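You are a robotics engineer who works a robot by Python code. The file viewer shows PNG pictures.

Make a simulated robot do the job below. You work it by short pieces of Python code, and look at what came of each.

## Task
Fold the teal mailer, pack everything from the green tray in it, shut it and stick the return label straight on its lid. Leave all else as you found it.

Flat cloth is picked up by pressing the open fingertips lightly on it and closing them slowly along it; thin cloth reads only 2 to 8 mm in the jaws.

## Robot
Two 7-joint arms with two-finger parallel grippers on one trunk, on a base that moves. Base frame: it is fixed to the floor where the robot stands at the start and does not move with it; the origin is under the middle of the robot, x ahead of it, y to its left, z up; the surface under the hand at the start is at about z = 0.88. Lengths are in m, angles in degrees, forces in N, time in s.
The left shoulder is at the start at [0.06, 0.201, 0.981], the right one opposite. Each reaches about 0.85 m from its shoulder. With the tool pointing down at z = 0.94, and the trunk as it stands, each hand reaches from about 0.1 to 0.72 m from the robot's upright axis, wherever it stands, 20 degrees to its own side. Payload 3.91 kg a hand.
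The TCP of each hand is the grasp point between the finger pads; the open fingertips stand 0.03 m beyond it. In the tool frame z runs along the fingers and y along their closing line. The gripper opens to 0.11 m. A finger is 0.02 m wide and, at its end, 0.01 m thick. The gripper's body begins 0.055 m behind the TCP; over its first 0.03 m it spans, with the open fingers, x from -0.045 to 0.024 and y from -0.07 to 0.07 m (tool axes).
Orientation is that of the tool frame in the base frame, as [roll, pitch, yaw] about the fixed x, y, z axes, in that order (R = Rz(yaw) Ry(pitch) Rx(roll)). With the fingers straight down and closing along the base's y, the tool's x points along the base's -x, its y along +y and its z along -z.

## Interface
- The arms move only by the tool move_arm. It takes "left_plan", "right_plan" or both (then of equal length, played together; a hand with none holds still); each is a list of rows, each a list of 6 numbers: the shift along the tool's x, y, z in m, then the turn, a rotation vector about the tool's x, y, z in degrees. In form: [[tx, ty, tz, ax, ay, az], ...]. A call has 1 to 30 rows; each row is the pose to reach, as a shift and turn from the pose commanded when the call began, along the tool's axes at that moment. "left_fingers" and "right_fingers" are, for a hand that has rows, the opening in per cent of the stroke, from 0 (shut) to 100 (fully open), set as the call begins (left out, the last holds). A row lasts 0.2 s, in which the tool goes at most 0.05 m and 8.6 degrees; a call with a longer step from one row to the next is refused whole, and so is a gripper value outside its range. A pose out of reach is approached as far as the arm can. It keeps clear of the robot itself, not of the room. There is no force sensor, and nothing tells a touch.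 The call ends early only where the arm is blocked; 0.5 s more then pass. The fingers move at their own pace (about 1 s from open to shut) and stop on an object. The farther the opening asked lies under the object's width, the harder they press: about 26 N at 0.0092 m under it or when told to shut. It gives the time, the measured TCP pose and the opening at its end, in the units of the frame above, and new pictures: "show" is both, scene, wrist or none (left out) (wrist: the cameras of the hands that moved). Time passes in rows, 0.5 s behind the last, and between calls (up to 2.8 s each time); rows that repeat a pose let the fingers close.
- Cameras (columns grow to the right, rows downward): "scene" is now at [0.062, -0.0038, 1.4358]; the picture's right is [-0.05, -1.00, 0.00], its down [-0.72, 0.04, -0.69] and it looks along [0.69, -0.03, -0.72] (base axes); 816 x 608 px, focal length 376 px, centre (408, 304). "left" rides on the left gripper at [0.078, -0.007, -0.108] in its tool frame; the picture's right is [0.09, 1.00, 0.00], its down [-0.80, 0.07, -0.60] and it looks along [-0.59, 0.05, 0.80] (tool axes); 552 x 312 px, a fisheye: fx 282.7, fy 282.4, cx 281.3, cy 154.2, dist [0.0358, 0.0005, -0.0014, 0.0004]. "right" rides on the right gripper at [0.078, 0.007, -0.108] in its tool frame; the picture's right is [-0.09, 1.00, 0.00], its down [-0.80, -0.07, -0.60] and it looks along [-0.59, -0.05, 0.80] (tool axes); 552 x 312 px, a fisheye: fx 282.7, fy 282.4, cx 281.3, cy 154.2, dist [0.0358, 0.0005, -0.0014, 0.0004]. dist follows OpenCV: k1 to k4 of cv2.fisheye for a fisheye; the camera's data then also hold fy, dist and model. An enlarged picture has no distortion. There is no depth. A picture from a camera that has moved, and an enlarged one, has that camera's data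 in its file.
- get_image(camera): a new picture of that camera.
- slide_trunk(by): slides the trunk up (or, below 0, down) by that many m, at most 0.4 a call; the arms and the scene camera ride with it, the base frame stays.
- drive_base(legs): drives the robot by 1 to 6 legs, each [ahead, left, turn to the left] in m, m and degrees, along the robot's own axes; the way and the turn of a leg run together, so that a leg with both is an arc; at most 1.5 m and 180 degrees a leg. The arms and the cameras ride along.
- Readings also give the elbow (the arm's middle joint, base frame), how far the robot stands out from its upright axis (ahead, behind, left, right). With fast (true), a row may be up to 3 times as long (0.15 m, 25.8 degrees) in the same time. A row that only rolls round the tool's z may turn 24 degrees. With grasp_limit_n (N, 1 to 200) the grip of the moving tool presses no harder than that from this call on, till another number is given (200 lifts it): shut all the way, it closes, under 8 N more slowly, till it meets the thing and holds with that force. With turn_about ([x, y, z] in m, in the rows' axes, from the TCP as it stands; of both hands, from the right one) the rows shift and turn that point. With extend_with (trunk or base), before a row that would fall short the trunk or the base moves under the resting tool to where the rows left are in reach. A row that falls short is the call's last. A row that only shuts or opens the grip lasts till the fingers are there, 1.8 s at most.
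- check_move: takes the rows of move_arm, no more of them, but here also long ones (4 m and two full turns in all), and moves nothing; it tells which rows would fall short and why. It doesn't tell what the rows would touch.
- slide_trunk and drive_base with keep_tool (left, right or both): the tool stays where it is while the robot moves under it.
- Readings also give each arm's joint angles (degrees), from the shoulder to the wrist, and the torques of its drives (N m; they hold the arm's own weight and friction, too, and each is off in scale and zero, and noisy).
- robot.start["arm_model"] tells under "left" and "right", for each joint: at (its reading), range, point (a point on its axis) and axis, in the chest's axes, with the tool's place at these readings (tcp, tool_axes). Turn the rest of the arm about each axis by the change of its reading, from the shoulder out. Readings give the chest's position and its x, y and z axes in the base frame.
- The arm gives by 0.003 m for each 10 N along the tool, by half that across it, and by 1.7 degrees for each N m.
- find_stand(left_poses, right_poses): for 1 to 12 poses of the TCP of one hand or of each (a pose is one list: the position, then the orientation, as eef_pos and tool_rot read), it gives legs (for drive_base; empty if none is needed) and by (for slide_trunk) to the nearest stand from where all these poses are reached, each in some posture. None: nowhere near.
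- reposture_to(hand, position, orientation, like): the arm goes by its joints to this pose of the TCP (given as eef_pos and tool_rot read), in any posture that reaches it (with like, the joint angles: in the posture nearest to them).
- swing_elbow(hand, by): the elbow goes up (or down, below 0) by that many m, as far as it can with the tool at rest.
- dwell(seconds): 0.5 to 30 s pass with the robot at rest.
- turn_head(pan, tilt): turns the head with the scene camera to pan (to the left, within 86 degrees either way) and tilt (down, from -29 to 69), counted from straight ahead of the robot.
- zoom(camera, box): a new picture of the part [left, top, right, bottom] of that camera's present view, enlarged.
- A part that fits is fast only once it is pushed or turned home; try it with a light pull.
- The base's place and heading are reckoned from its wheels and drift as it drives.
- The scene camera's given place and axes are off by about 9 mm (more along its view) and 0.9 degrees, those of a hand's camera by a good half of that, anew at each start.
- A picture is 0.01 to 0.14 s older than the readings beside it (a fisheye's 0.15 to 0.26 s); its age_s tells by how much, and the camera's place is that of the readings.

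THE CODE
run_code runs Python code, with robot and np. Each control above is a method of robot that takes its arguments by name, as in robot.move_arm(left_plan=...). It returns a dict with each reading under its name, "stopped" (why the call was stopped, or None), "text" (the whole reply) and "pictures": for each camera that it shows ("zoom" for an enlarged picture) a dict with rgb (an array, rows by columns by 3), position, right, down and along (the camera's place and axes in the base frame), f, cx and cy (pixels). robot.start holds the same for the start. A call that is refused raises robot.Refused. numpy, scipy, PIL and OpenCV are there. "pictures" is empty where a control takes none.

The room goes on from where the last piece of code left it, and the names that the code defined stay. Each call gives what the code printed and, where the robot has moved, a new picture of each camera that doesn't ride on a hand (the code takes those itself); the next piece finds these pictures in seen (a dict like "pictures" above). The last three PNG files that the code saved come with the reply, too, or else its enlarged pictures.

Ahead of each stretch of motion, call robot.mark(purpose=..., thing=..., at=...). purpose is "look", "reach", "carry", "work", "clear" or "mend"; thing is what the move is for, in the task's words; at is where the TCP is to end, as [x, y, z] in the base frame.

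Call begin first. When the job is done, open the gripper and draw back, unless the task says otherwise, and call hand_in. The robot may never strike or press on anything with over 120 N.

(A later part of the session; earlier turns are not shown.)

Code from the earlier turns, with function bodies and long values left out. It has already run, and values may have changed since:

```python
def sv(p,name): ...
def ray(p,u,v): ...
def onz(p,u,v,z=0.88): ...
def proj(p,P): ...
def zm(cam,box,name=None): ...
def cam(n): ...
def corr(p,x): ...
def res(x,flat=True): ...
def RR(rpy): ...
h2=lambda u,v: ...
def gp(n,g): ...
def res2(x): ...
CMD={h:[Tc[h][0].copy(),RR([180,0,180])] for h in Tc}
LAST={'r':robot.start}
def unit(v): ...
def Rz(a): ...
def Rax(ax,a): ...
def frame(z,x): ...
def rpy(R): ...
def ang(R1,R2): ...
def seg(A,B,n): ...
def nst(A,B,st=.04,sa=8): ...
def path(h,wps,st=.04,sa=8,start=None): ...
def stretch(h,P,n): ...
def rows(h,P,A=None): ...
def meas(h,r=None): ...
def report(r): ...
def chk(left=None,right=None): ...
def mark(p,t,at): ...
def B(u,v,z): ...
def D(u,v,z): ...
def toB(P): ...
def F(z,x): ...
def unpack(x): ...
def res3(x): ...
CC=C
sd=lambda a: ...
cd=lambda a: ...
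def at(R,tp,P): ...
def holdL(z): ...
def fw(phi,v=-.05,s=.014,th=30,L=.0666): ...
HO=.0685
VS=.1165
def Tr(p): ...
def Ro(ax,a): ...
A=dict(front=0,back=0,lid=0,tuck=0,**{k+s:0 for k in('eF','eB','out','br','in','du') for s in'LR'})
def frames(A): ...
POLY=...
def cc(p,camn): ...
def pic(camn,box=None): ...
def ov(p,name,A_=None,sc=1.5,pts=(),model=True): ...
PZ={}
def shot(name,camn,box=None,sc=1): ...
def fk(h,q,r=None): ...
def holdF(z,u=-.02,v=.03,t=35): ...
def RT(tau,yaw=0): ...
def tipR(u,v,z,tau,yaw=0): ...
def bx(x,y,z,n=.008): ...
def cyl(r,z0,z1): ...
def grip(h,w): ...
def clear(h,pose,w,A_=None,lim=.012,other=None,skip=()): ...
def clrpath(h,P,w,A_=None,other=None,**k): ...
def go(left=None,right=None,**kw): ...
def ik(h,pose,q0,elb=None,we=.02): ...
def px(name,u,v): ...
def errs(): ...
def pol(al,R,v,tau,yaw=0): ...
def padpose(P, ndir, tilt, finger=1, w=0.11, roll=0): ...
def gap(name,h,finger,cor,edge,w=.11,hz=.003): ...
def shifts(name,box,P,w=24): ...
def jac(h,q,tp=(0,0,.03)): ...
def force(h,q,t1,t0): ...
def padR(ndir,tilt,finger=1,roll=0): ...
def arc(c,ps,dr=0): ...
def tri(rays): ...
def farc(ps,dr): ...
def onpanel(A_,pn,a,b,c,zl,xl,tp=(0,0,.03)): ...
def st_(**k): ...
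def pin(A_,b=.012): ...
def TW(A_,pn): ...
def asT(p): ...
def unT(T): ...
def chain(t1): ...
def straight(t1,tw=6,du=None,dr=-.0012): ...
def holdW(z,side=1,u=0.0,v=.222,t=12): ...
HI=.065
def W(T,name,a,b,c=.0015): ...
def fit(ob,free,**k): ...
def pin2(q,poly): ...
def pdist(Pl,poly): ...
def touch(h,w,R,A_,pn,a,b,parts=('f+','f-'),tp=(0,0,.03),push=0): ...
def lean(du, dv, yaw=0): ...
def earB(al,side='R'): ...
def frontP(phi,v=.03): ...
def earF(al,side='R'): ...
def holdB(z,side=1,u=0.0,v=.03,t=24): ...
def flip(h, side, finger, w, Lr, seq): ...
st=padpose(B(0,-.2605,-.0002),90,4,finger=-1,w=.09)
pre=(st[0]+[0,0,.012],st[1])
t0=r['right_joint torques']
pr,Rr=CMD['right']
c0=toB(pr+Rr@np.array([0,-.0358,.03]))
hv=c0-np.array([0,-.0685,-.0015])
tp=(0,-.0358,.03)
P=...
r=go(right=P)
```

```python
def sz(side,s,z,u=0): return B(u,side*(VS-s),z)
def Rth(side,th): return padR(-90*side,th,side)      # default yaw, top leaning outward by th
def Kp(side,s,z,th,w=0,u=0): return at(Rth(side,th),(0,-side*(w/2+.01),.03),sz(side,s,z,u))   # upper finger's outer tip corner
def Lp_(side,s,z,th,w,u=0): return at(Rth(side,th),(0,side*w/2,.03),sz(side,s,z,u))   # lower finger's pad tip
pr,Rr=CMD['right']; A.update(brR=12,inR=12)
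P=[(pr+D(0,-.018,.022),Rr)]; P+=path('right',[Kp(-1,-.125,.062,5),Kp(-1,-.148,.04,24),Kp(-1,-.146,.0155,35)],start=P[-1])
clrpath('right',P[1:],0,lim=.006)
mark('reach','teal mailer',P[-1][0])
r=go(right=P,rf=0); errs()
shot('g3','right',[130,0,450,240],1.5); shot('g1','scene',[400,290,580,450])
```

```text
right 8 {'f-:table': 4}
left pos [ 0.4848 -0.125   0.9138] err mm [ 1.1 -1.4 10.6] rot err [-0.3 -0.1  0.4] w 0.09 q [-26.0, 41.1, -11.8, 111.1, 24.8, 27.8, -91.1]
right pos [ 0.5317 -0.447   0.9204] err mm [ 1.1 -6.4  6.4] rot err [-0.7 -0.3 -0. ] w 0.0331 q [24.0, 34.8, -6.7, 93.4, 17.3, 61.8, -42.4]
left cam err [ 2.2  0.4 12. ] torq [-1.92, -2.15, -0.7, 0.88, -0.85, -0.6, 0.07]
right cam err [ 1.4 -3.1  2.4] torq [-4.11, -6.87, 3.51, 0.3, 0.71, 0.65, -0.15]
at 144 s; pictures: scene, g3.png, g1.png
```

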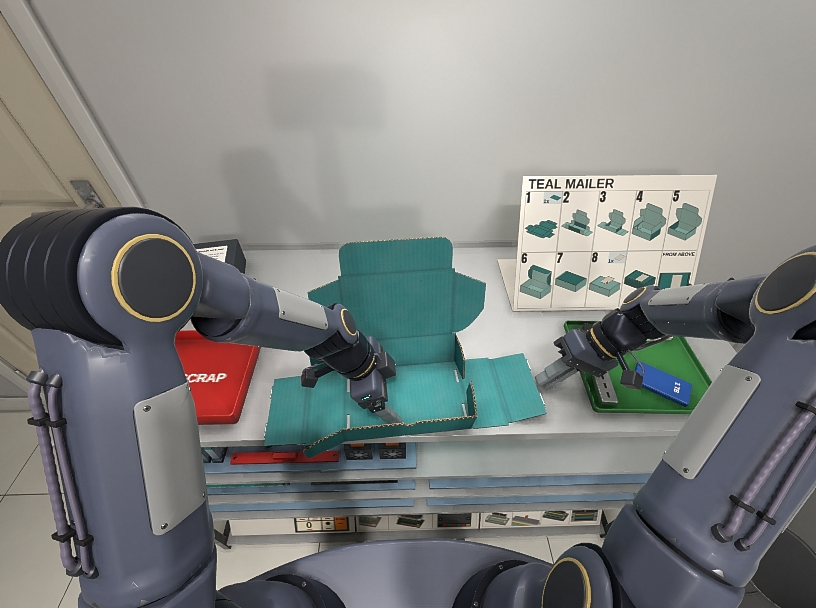

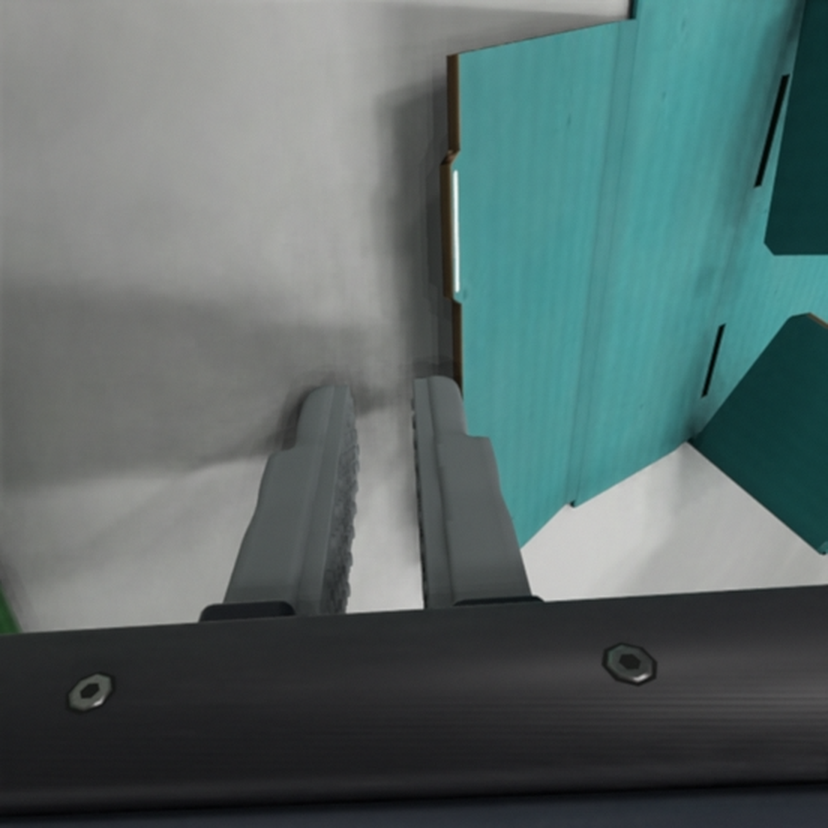

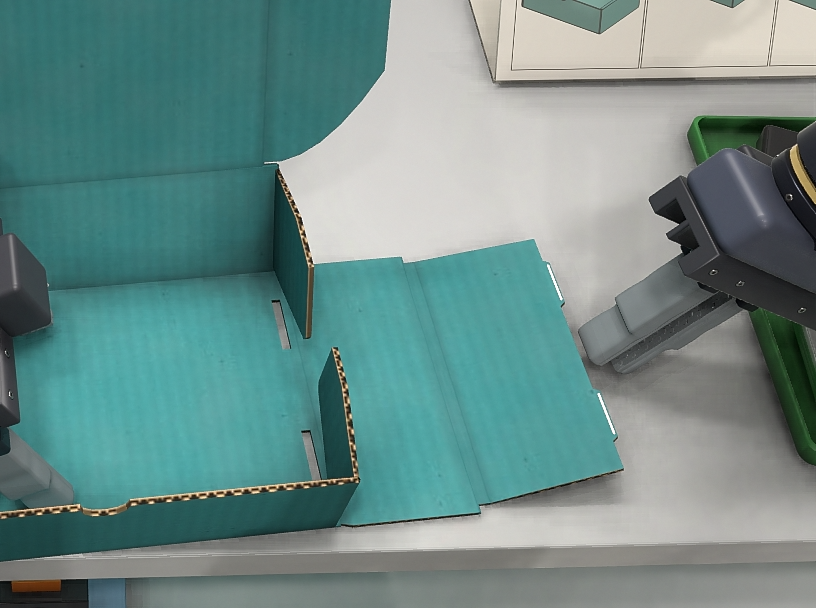

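```python
fit([('g1','inR',-.0682,-HI,623,468),('g1','inR',.0682,-HI,534,239),('g3','inR',-.0682,-HI,459,54),('g1','outR',-.075,-HO,481,512),('g1','outR',.075,-HO,402,257),('g3','outR',.075,-HO,575,507),('g1','base',.0392,-.1095,281,325),('g1','base',-.0392,-.1095,312,456)],['inR'])
print(toB(W(frames(A),'inR',0,-HI,-.0015)))
```

```text
shift mm,deg [-0.9  0.3  0.1] {'inR': 1.2} res mm [ 0.3 -0.2  0.1 -0.5 -0.5 -0.9 -0.3 -0.8 -0.1 -0.4  0.5 -0.1 -0.1 -0.9 -0.1  1. ]
{'c': array([ 0.4881, -0.1554,  0.8797]), 'yaw': 8.394740220361829}
[ 0.     -0.2555  0.0163]
at 144 s; pictures: none, as the robot has not moved
```

```python
P=[Kp(-1,s,z,t) for s,z,t in[(-.149,.014,27),(-.145,.010,19),(-.139,.0087,18),(-.1355,.009,18),(-.1325,.0177,24),(-.127,.0274,32),(-.122,.033,37),(-.116,.038,42),(-.108,.043,46),(-.098,.050,50),(-.090,.057,54),(-.082,.064,57)]]
mark('work','teal mailer',P[-1][0])
r=go(right=P,rf=0,grasp_limit_n=200); errs()
shot('g3','right',[130,0,450,240],1.5); shot('g1','scene',[400,290,580,450])
```

```text
left pos [ 0.4848 -0.125   0.9138] err mm [ 1.1 -1.4 10.6] rot err [-0.2 -0.   0.3] w 0.09 q [-26.1, 41.1, -11.9, 111.2, 24.8, 27.7, -91.1]
right pos [ 0.5207 -0.3828  0.951 ] err mm [-0.9 -0.7 -0.7] rot err [-0.1 -0.3  0. ] w 0.0 q [30.2, 37.4, 1.5, 94.8, 30.8, 72.7, -47.5]
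left cam err [ 2.   0.6 11.8] torq [-1.24, -2.23, -0.56, 0.55, -0.76, -0.86, -0.01]
right cam err [-0.3  0.5  0.2] torq [-4.25, -14.86, 3.63, -3.04, 0.81, 0.94, -0.19]
at 147 s; pictures: scene, g3.png, g1.png
```

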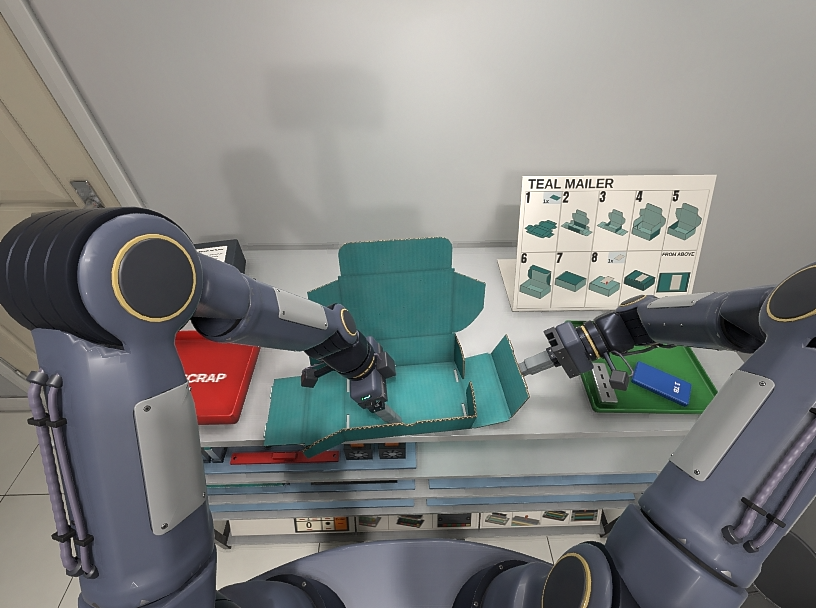

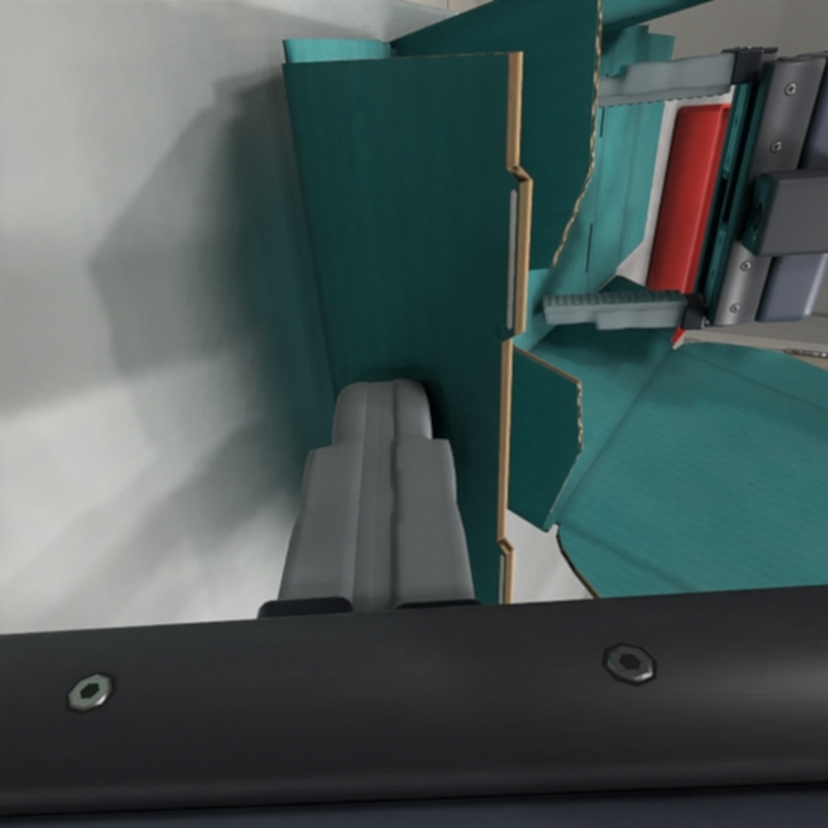

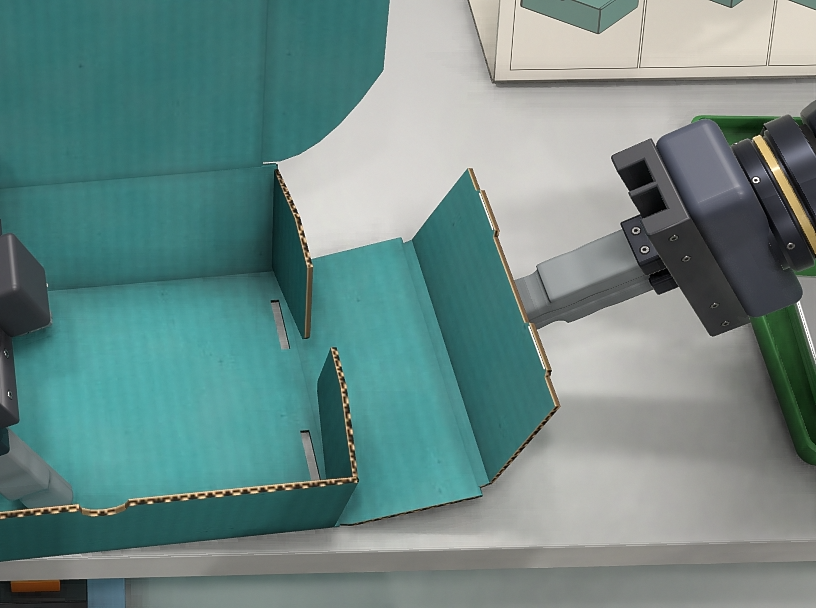

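```python
A.update(outR=14,brR=32,inR=32)
fit([('g1','inR',-.0682,-HI,554,407),('g1','inR',.0682,-HI,467,170),('g3','inR',-.0682,-HI,521,52),('g1','outR',-.075,-HO,481,494),('g1','outR',.075,-HO,402,238),('g1','inR',-.0715,0,491,482)],['outR','brR','inR'],pose=False)
w=.056
P=[Kp(-1,-rho*cd(al),rho*sd(al),t,w) for rho,al,t in[(.1035,42,58),(.103,48,59),(.102,55,60),(.102,63,60),(.102,71,60),(.102,79,60),(.102,87,59),(.102,95,57),(.103,102,54)]]+[Lp_(-1,-.006,.049,50,w)]
for p in P: print(np.round(toB(p[0]+p[1]@np.array([0,-w/2,.03]))+[0,VS,0],3),{k:v for k,v in clear('right',p,w,st_(outR=90,brR=30,inR=30),other=('left',meas('left'),.09)).items() if 'R' not in k[-1] or ':e' in k or 'du' in k})
mark('work','teal mailer',P[-1][0])
r=go(right=P,rf=51); errs()
shot('g3','right',[130,0,450,240],1.5); shot('g1','scene',[400,290,580,450])
```

```text
shift mm,deg [-0. -0. -0.] {'outR': 15.4, 'brR': 22.0, 'inR': 37.5} res mm [-0.2 -0.2 -0.3 -0.9 -0.7 -0.3  0.3 -0.2 -0.4 -0.4 -0.5  0.4]
{'c': array([ 0.4881, -0.1554,  0.8797]), 'yaw': 8.394375083402302}
[ 0.    -0.112  0.013] {'f-:table': 5}
[-0.    -0.103  0.02 ] {'f-:table': 11}
[ 0.    -0.092  0.026] {}
[ 0.    -0.079  0.034] {}
[ 0.    -0.066  0.039] {}
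[ 0.    -0.052  0.043] {}
[-0.    -0.039  0.045] {}
[ 0.    -0.027  0.046] {}
[ 0.    -0.017  0.047] {}
[ 0.    -0.006  0.049] {'f-:eFR': 3, 'f-:eBR': 10}
left pos [ 0.4848 -0.1249  0.9138] err mm [ 1.1 -1.3 10.6] rot err [-0.2 -0.2  0.4] w 0.09 q [-26.0, 41.1, -11.8, 111.1, 24.8, 27.7, -91.2]
right pos [ 0.5066 -0.283   0.9692] err mm [-0.1 -1.4 -0.2] rot err [ 0.  -0.3 -0.4] w 0.0562 q [17.1, 31.7, 4.4, 106.7, 32.2, 55.9, -37.6]
left cam err [ 2.4  0.7 11.6] torq [-1.02, -2.02, -0.9, 0.31, -0.94, -0.55, -0.03]
right cam err [ 0.6 -0.7  0.2] torq [-4.09, -11.56, 3.27, -3.71, 0.46, 0.41, -0.13]
at 150 s; pictures: scene, g3.png, g1.png
```

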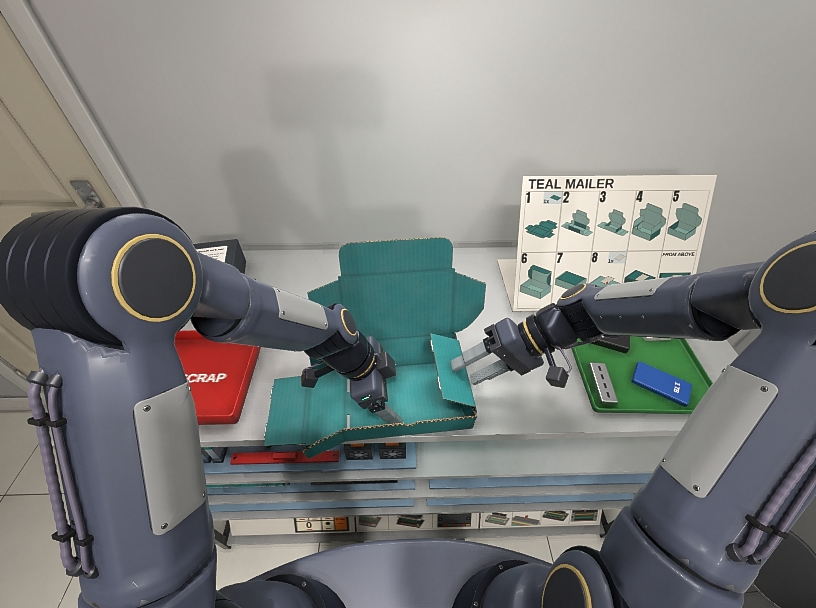

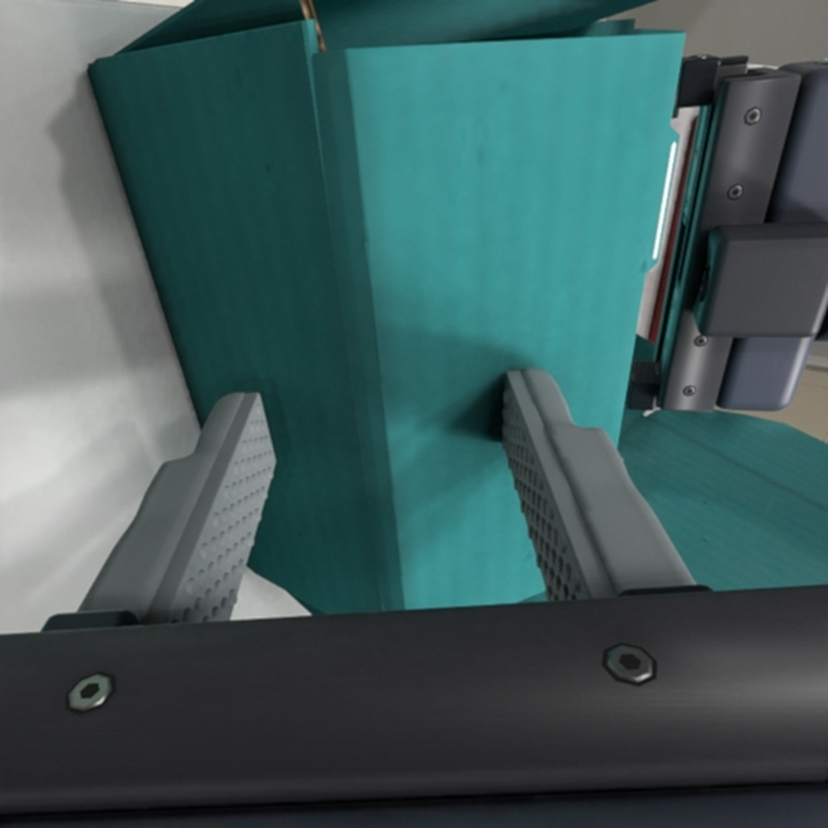

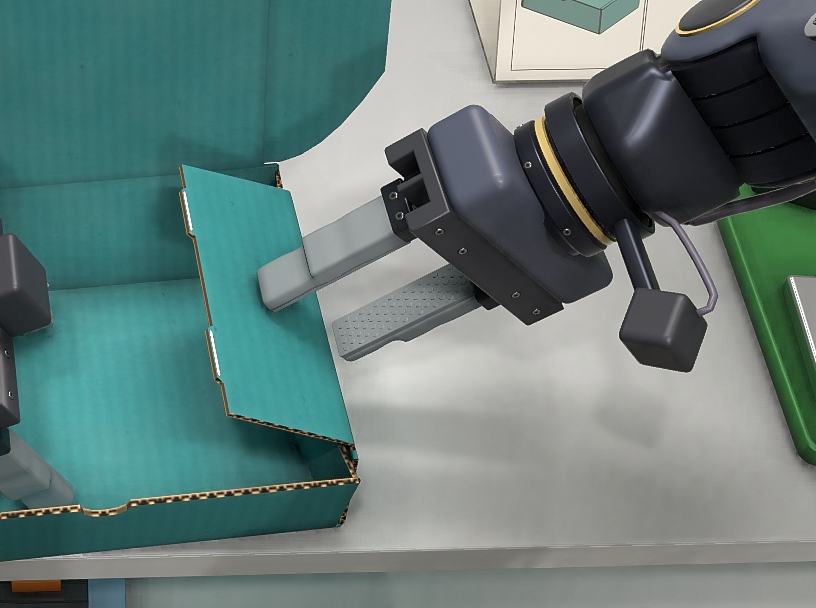

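```python
p=shot('s0','scene'); 
p=shot('z0','scene',(250,180,650,480))
p=shot('r0','right',sc=2)
p=shot('l0','left',sc=2)
print(POLY)
errs()
```

```text
{'base': [(-0.075, -0.1134), (-0.075, 0.1134), (0.075, 0.1134), (0.075, -0.1134)], 'front': [(0, -0.1134), (0, 0.1134), (-0.0666, 0.1134), (-0.0666, -0.1134)], 'back': [(0, -0.1134), (0, 0.1134), (0.0666, 0.1134), (0.0666, -0.1134)], 'lid': [(0, -0.105), (0, 0.105), (0.144, 0.105), (0.144, -0.105)], 'tuck': [(0, -0.1), (0, 0.1), (0.05, 0.1), (0.06, 0.088), (0.06, -0.088), (0.05, -0.1)], 'eFL': [(-0.002, 0), (-0.002, 0.066), (-0.005, 0.0693), (-0.049, 0.0693), (-0.0615, 0.044), (-0.0645, 0)], 'eBL': [(0.002, 0), (0.002, 0.066), (0.005, 0.0693), (0.049, 0.0693), (0.0615, 0.044), (0.0645, 0)], 'outL': [(-0.075, 0), (0.075, 0), (0.075, 0.0685), (-0.075, 0.0685)], 'brL': [(-0.0715, 0), (0.0715, 0), (0.0715, 0.007), (-0.0715, 0.007)], 'inL': [(-0.0715, 0), (0.0715, 0), (0.0682, 0.065), (-0.0682, 0.065)], 'duL': [(0.002, 0), (0.008, 0.017), (0.025, 0.036), (0.063, 0.059), (0.1175, 0.059), (0.137, 0)], 'eFR': [(-0.002, 0), (-0.002, -0.066), (-0.005, -0.0693), (-0.049, -0.0693), (-0.0615, -0.044), (-0.0645, 0)], 'eBR': [(0.002, 0), (0.002, -0.066), (0.005, -0.0693), (0.049, -0.0693), (0.0615, -0.044), (0.0645, 0)], 'outR': [(-0.075, 0), (0.075, 0), (0.075, -0.0685), (-0.075, -0.0685)], 'brR': [(-0.0715, 0), (0.0715, 0), (0.0715, -0.007), (-0.0715, -0.007)], 'inR': [(-0.0715, 0), (0.0715, 0), (0.0682, -0.065), (-0.0682, -0.065)], 'duR': [(0.002, 0), (0.008, -0.017), (0.025, -0.036), (0.063, -0.059), (0.1175, -0.059), (0.137, 0)]}
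left cam err [ 2.4  0.7 11.6] torq [-1.02, -2.02, -0.9, 0.31, -0.94, -0.55, -0.03]
right cam err [ 0.6 -0.7  0.2] torq [-4.09, -11.56, 3.27, -3.71, 0.46, 0.41, -0.13]
at 150 s; pictures: z0.png, r0.png, l0.png
```

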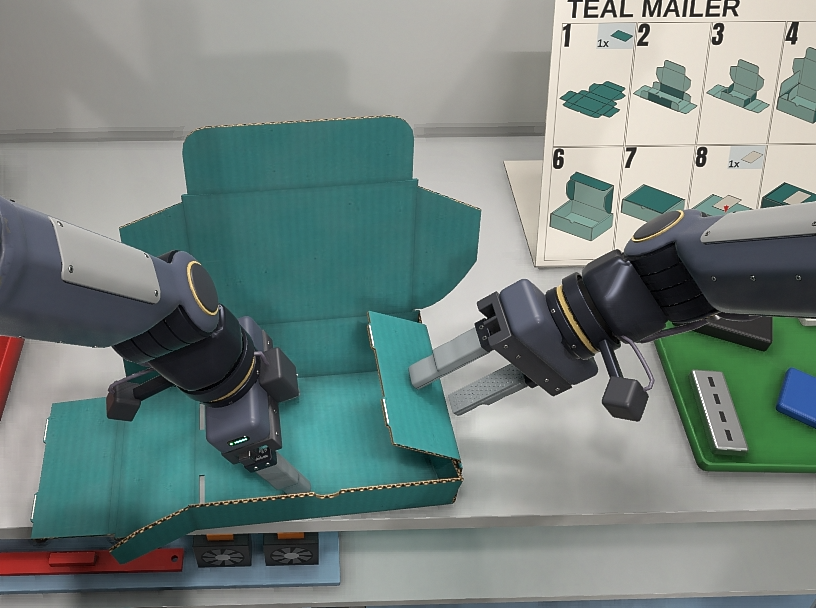

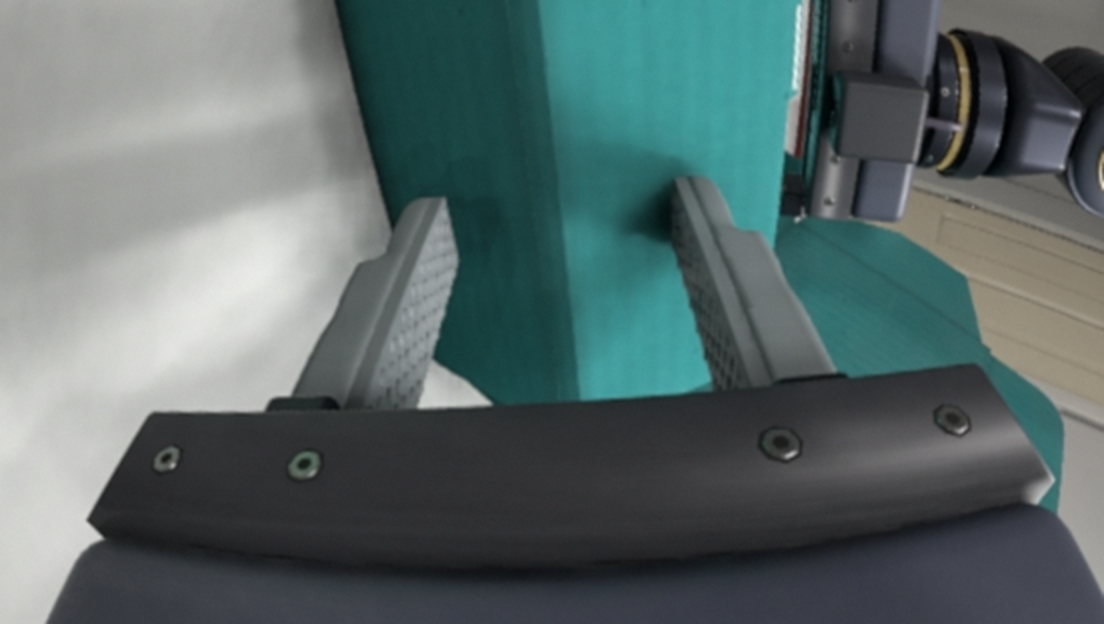

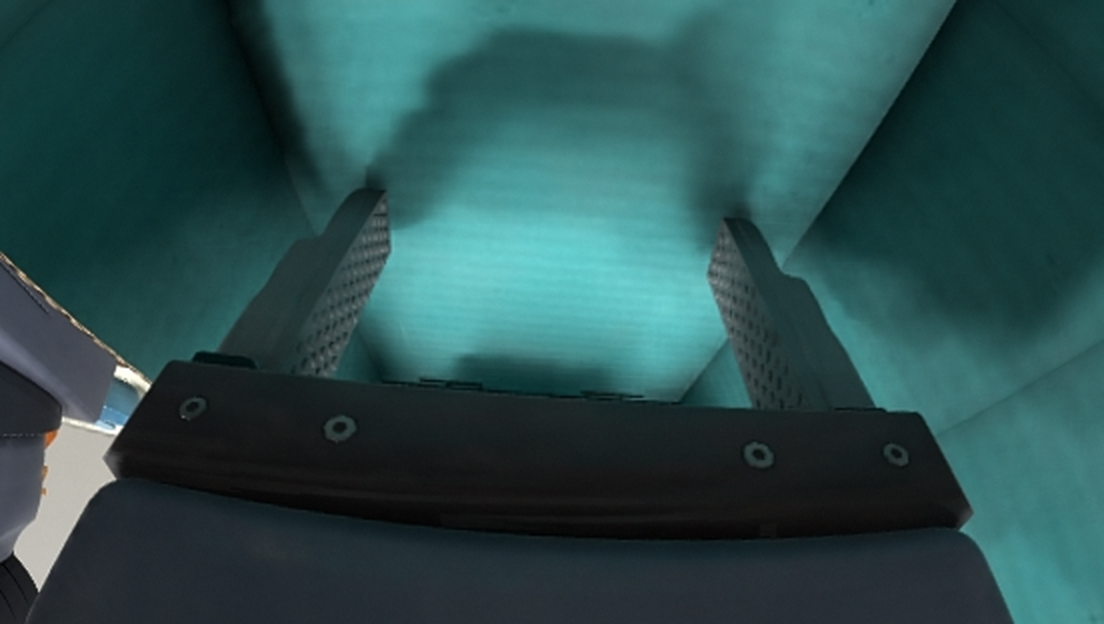

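```python
P=[Lp_(-1,s,z,th,.05) for s,z,th in[(-.0055,.049,45),(-.005,.049,38),(-.0045,.049,30),(-.004,.049,22),(-.0035,.048,14),(-.003,.047,7),(-.003,.046,0)]]
for p_ in P[::3]: print(clear('right',p_,.05,A_=st_(outR=90,brR=60,inR=60),other=('left',CMD['left'],.09)))
chk(None,P)
mark('work','teal mailer: roll the right inner wall in',P[-1][0])
go(None,P,rf=45.5)
shot('z0','scene',(300,230,600,455)); shot('r0','right',sc=2); errs()
```

```text
{'f-:eFR': 3, 'f-:eBR': 10, 'f-:outR': 4}
{'f+:inR': 12, 'f-:eFR': 3, 'f-:eBR': 9, 'f-:outR': 3, 'f-:brR': 11}
{'f+:inR': 0, 'f-:eFR': 2, 'f-:eBR': 8, 'f-:outR': 2, 'f-:brR': 2, 'f-:inR': 8}
every row is in reach
STOPPED stopped in row 7 (right hand): the arm was blocked; the commanded pose is now the measured one
time_s: 151.5
left_eef_pos: [0.4871, -0.1197, 0.9141]
left_tool_rot: [180.0, 24.0, 99.0]
left_grip_width: 0.0897
left_joint angles: [-26.4, 40.9, -12.3, 110.7, 24.2, 28.4, -90.6]
left_joint torques: [-3.72, -9.58, 2.35, -3.03, 0.25, -0.03, 0.07]
left_elbow: [0.3086, 0.0483, 1.3535]
right_eef_pos: [0.5088, -0.2665, 0.9849]
right_tool_rot: [162.4, 0.5, -171.8]
right_grip_width: 0.0517
right_joint angles: [-14.2, 25.4, -9.8, 107.9, 2.2, 47.6, 0.7]
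right_joint torques: [-3.81, -7.85, 2.38, -4.31, 0.42, -0.25, -0.14]
right_elbow: [0.2914, -0.426, 1.3778]
right joints allow a turn about the tool's z of: [220.0, -230.0]
trunk travel left (down, up): [-0.526, 0.064]
robot x, y, heading: [0.0685, -0.1748, 5.0]
stands out: [0.482, 0.287, 0.295, 0.335]
chest position: [0.07, -0.1718, 1.0794]
chest axes: [[0.996, 0.0897, -0.0014], [-0.0897, 0.996, 0.0003], [0.0015, -0.0001, 1.0]]
head pan, tilt: [-2.8, 45.9]
stopped in row 7 (right hand): the arm was blocked; the commanded pose is now the measured one
left pos [ 0.4871 -0.1197  0.9141] err mm [ 3.4  3.9 10.9] rot err [ 0.  -0.   0.4] w 0.0897 q [-26.4, 40.9, -12.3, 110.7, 24.2, 28.4, -90.6]
right pos [ 0.5088 -0.2665  0.9849] err mm [  6.9 -17.6  29.2] rot err [17.5  2.  -0.1] w 0.0517 q [-14.2, 25.4, -9.8, 107.9, 2.2, 47.6, 0.7]
Traceback (most recent call last):
  File "code89", line 5, in <module>
    go(None,P,rf=45.5)
    ~~^^^^^^^^^^^^^^^^
  File "code28", line 9, in go
    return _go(out.get('left'),out.get('right'),**kw)
  File "code9", line 54, in go
    print('STOPPED',r['stopped']); print(r['text']); report(r); raise RuntimeError('stopped')
                                                                ^^^^^^^^^^^^^^^^^^^^^^^^^^^^^
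RuntimeError: stopped
at 152 s; pictures: scene
```

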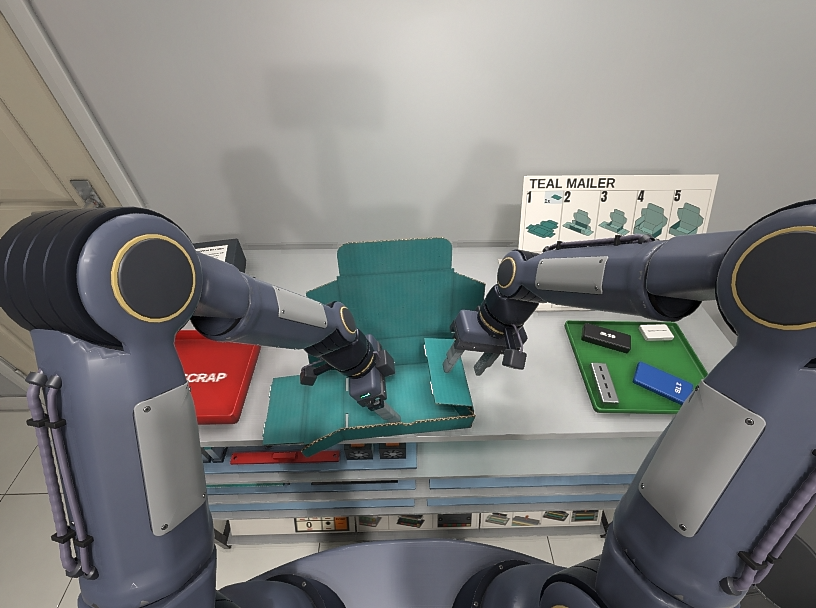

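```python
for h in CMD:
    print(h, np.round(toB(CMD[h][0]),4), np.round(toB(meas(h)[0]),4))
shot('z0','scene',(390,310,530,440)); shot('r0','right',sc=2); shot('l0','left',sc=2)
```

```text
left [0.0002 0.0322 0.0235] [0.0042 0.0355 0.0344]
right [ 0.     -0.0945  0.076 ] [ 0.0042 -0.1129  0.1052]
at 152 s; pictures: z0.png, r0.png, l0.png
```

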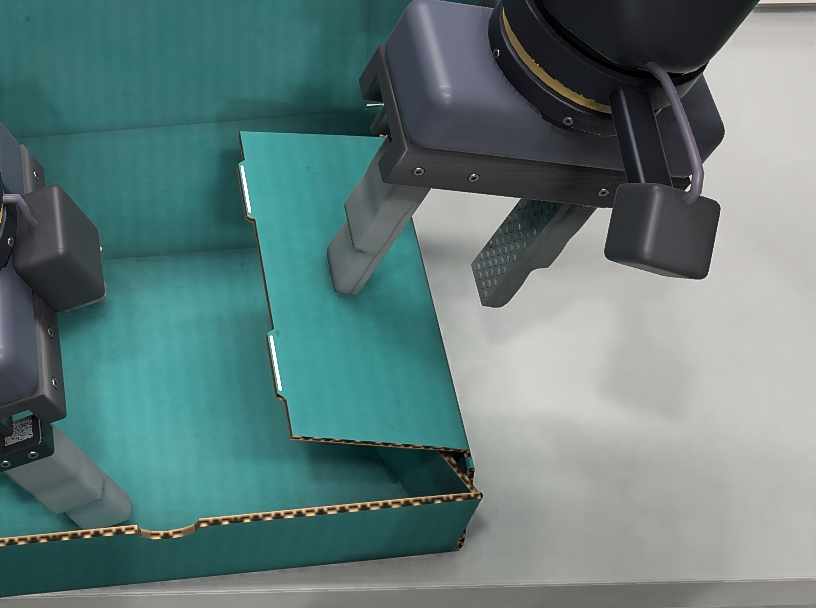

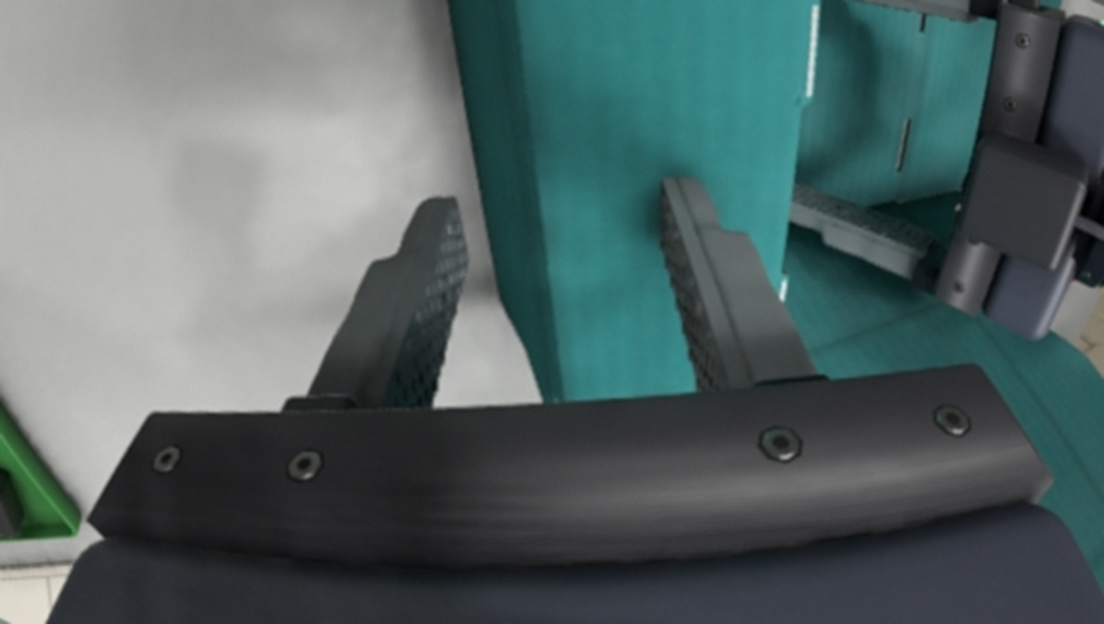

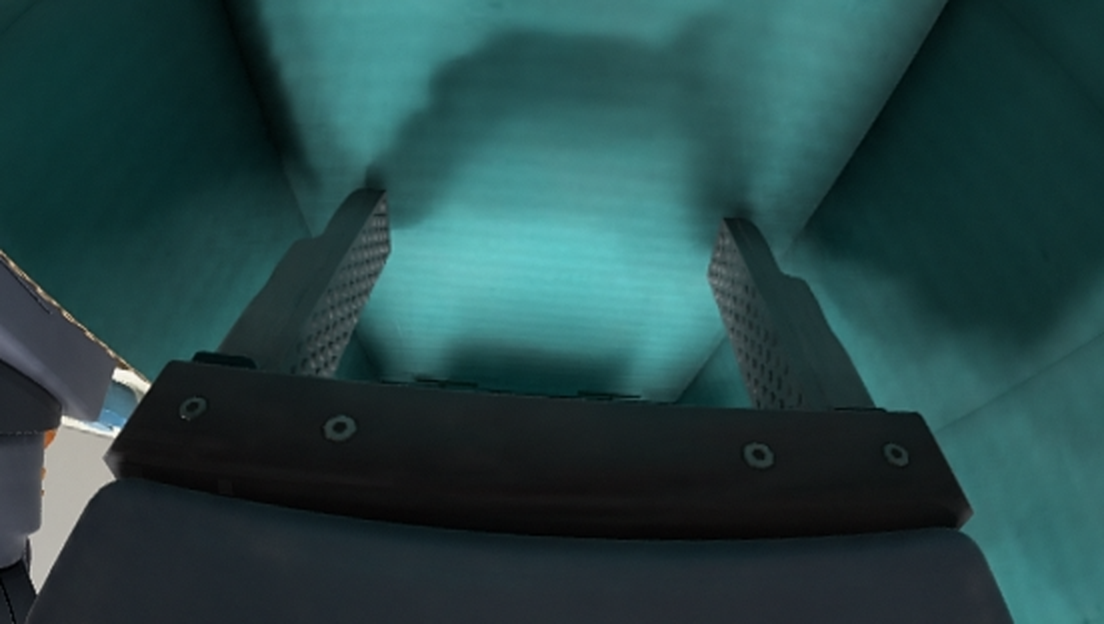

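```python
CMD['right']=[*meas('right')]
print(LAST['r']['text'][-300:])
shot('z1','scene',(440,385,490,435)); shot('z2','scene',(415,315,485,385)); 
p=shot('z0','scene',(390,310,530,440)); ov(p,'o0',A_=st_(outR=92,brR=35,inR=38,eFR=115,eBR=110),sc=1.3)
```

```text
, 5.0]
stands out: [0.482, 0.287, 0.295, 0.335]
chest position: [0.07, -0.1718, 1.0794]
chest axes: [[0.996, 0.0897, -0.0014], [-0.0897, 0.996, 0.0003], [0.0015, -0.0001, 1.0]]
head pan, tilt: [-2.8, 45.9]
stopped in row 7 (right hand): the arm was blocked; the commanded pose is now the measured one
at 152 s; pictures: z2.png, z0.png, o0.png
```

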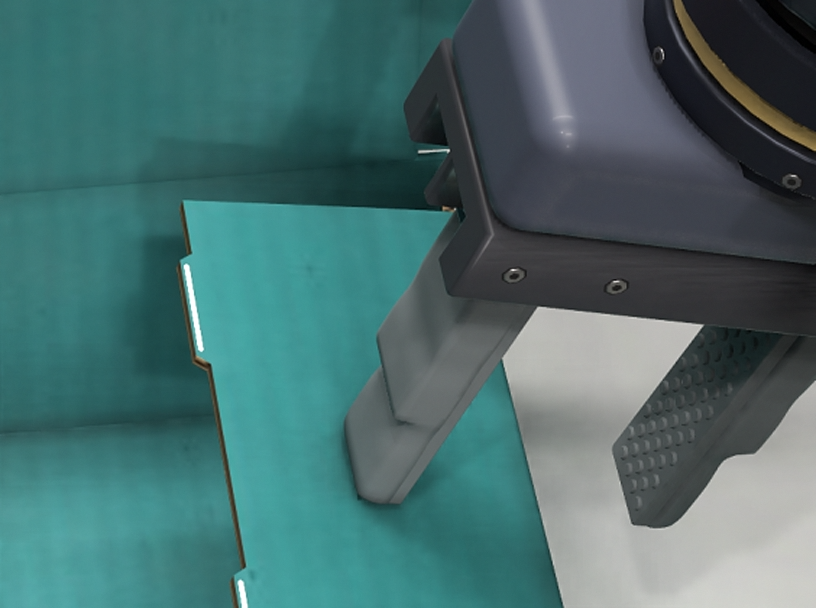

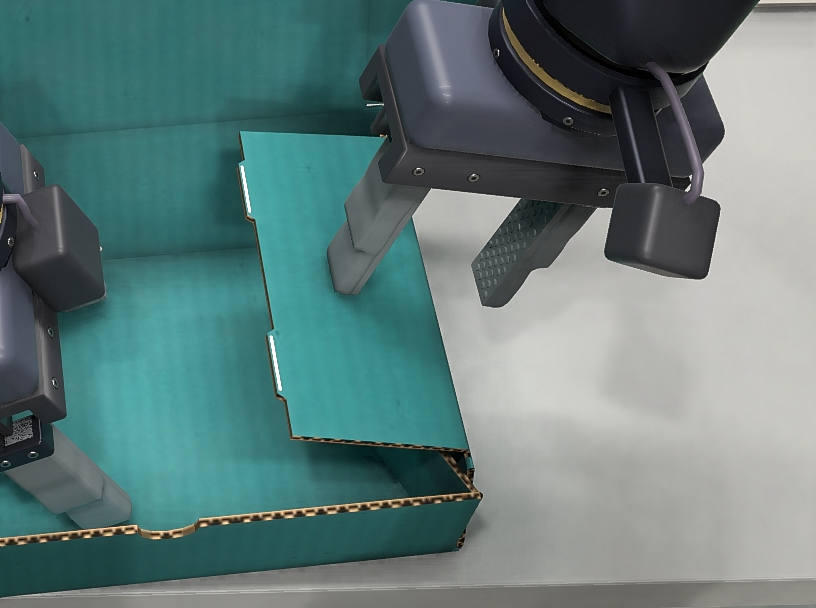

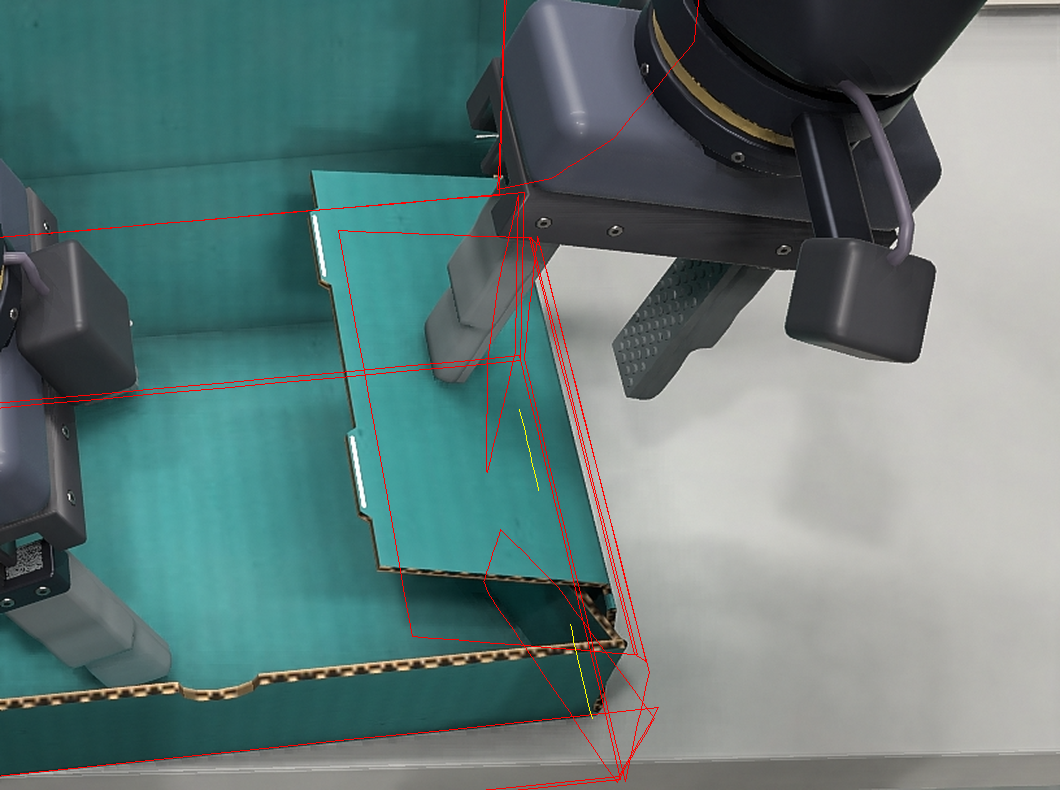

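```python
print(CC)
print(PZ['s0']['position'],PZ['z0']['position'],PZ['s0']['along'])
p=shot('z3','scene',(250,220,530,470)); ov(p,'o1',A_=st_(outR=92,brR=35,inR=38,eFR=115,eBR=110),sc=1.5)
ov(PZ['l0'],'o2',A_=st_(outR=92,brR=35,inR=38,eFR=115,eBR=110),sc=2)
ov(PZ['r0'],'o3',A_=st_(outR=92,brR=35,inR=38,eFR=115,eBR=110),sc=2)
```

```text
{'scene': array([-0.0004,  0.0041, -0.0063, -0.0147,  0.0057, -0.003 ]), 'right': array([ 0.0015,  0.0028,  0.0136, -0.0076, -0.0077, -0.0023]), 'left': array([ 0.0033,  0.003 ,  0.0042,  0.0088, -0.0024, -0.0047])}
[ 0.1287 -0.1717  1.5359] [ 0.1303 -0.1707  1.5351] [ 0.6952  0.0277 -0.7183]
at 152 s; pictures: o1.png, o2.png, o3.png
```

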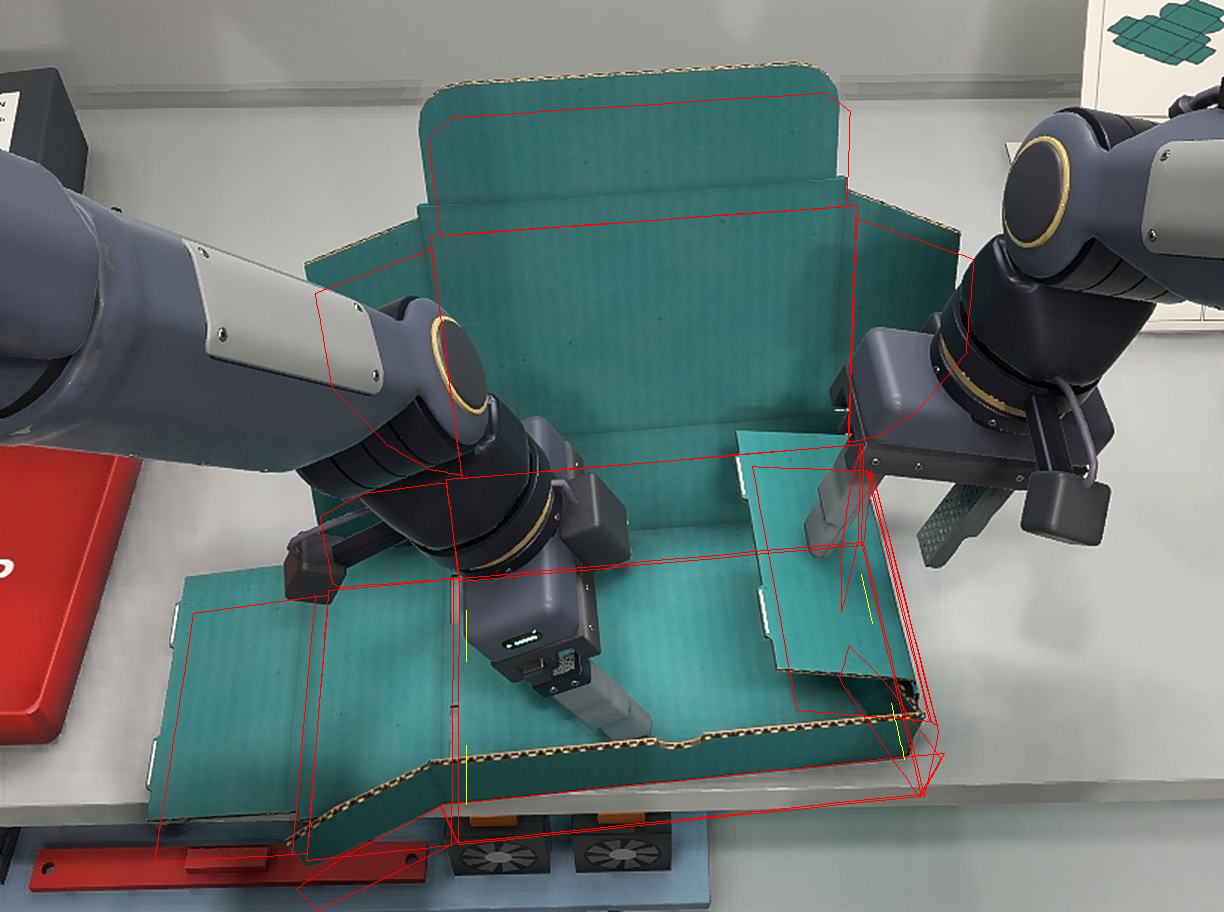

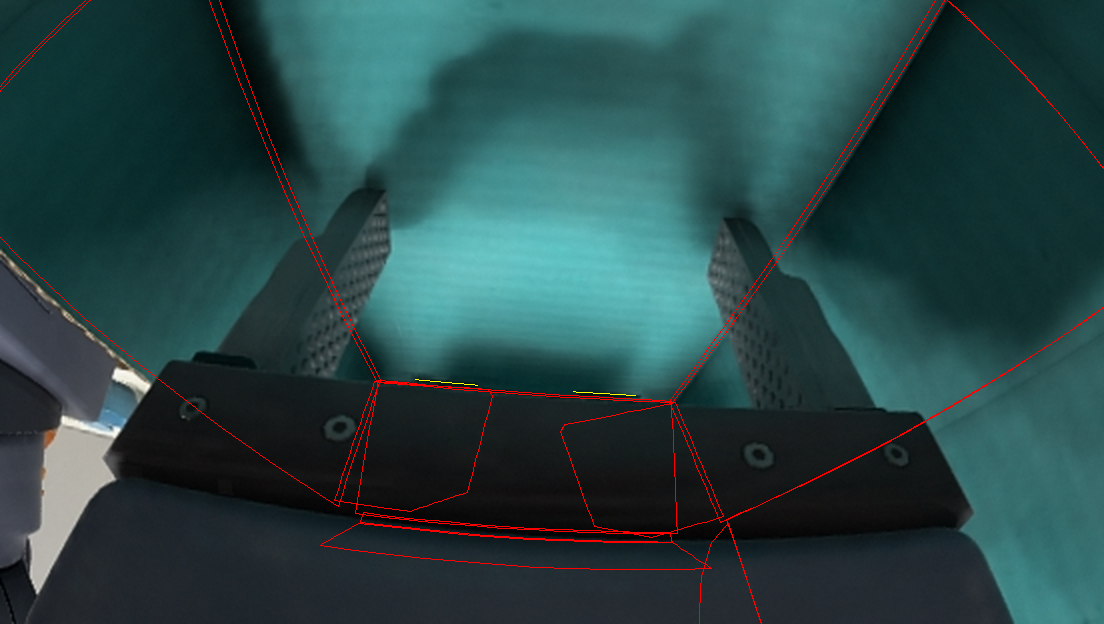

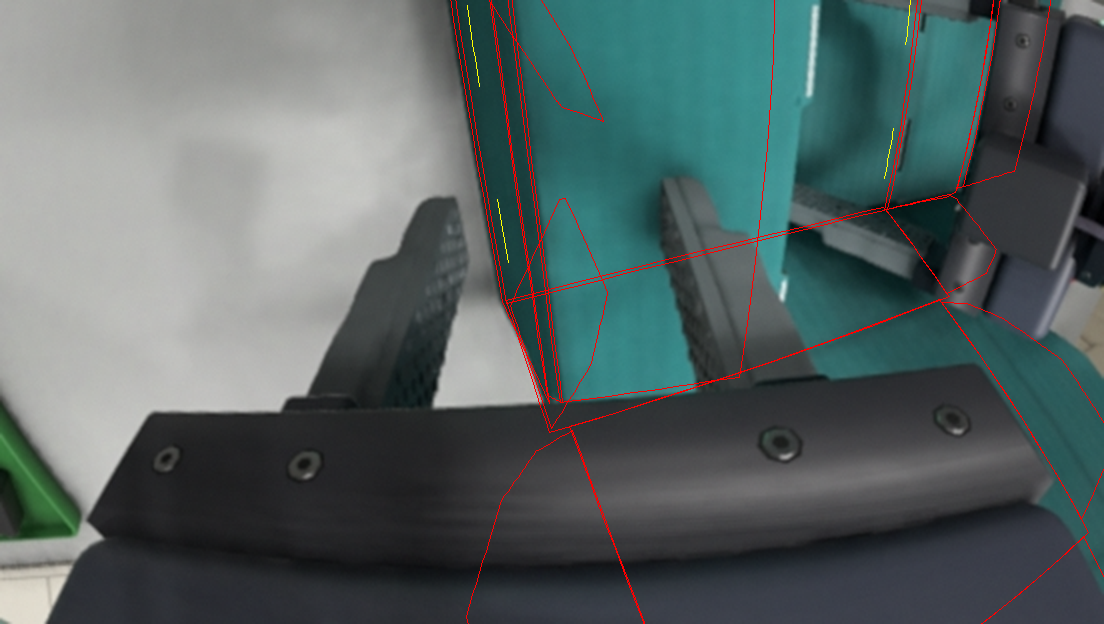

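```python
A.update(outR=92,brR=35,inR=38,eFR=115,eBR=110)
fit([('z0','inR',-.0682,-.065,290,437),('z0','inR',.0682,-.065,240,132),('z0','front',-.0666,-.1134,480,494),('z0','front',0,-.1134,460,548,-1),
     ('z0','inR',-.0715,None,400,445),('z0','front',-.0666,None,100,534),('z0','front',0,None,100,591,-1),('z0','base',.0735,None,180,254,1),('z0','back',.0666,None,100,131,1),
     ('z3','inL',.0682,.065,186/1.5,576/1.5),('z3','inL',-.0682,.065,148/1.5,820/1.5),('z0','eFR',-.0645,None,445,457),('z0','outR',None,-.0685,440,330,-1),('z3','tuck',.06,None,640/1.5,72/1.5)],['front','back','outR','brR','eFR','lid'])
def ovc(name,out,sc=1.5,**k): ov(cc(PZ[name],PZ[name]['cam']),out,sc=sc,**k)
ovc('z0','o1',1.3); ovc('r0','o2',2); shot('z1','scene',(445,390,490,435))
```

```text
shift mm,deg [2.9 2.7 0.2] {'front': 79.8, 'back': 70.3, 'outR': 94.5, 'brR': 31.0, 'eFR': 118.7, 'lid': 2.1} res mm [ 0.4 -0.7 -1.1 -0.2  1.4 -0.  -2.   1.6  1.3  0.3  0.7  1.5  0.   0.3  0.8  0.5 -0.  -0.   0.8 -0. ]
{'c': array([ 0.491 , -0.1528,  0.8797]), 'yaw': 8.54778505933522}
at 152 s; pictures: o1.png, o2.png, z1.png
```

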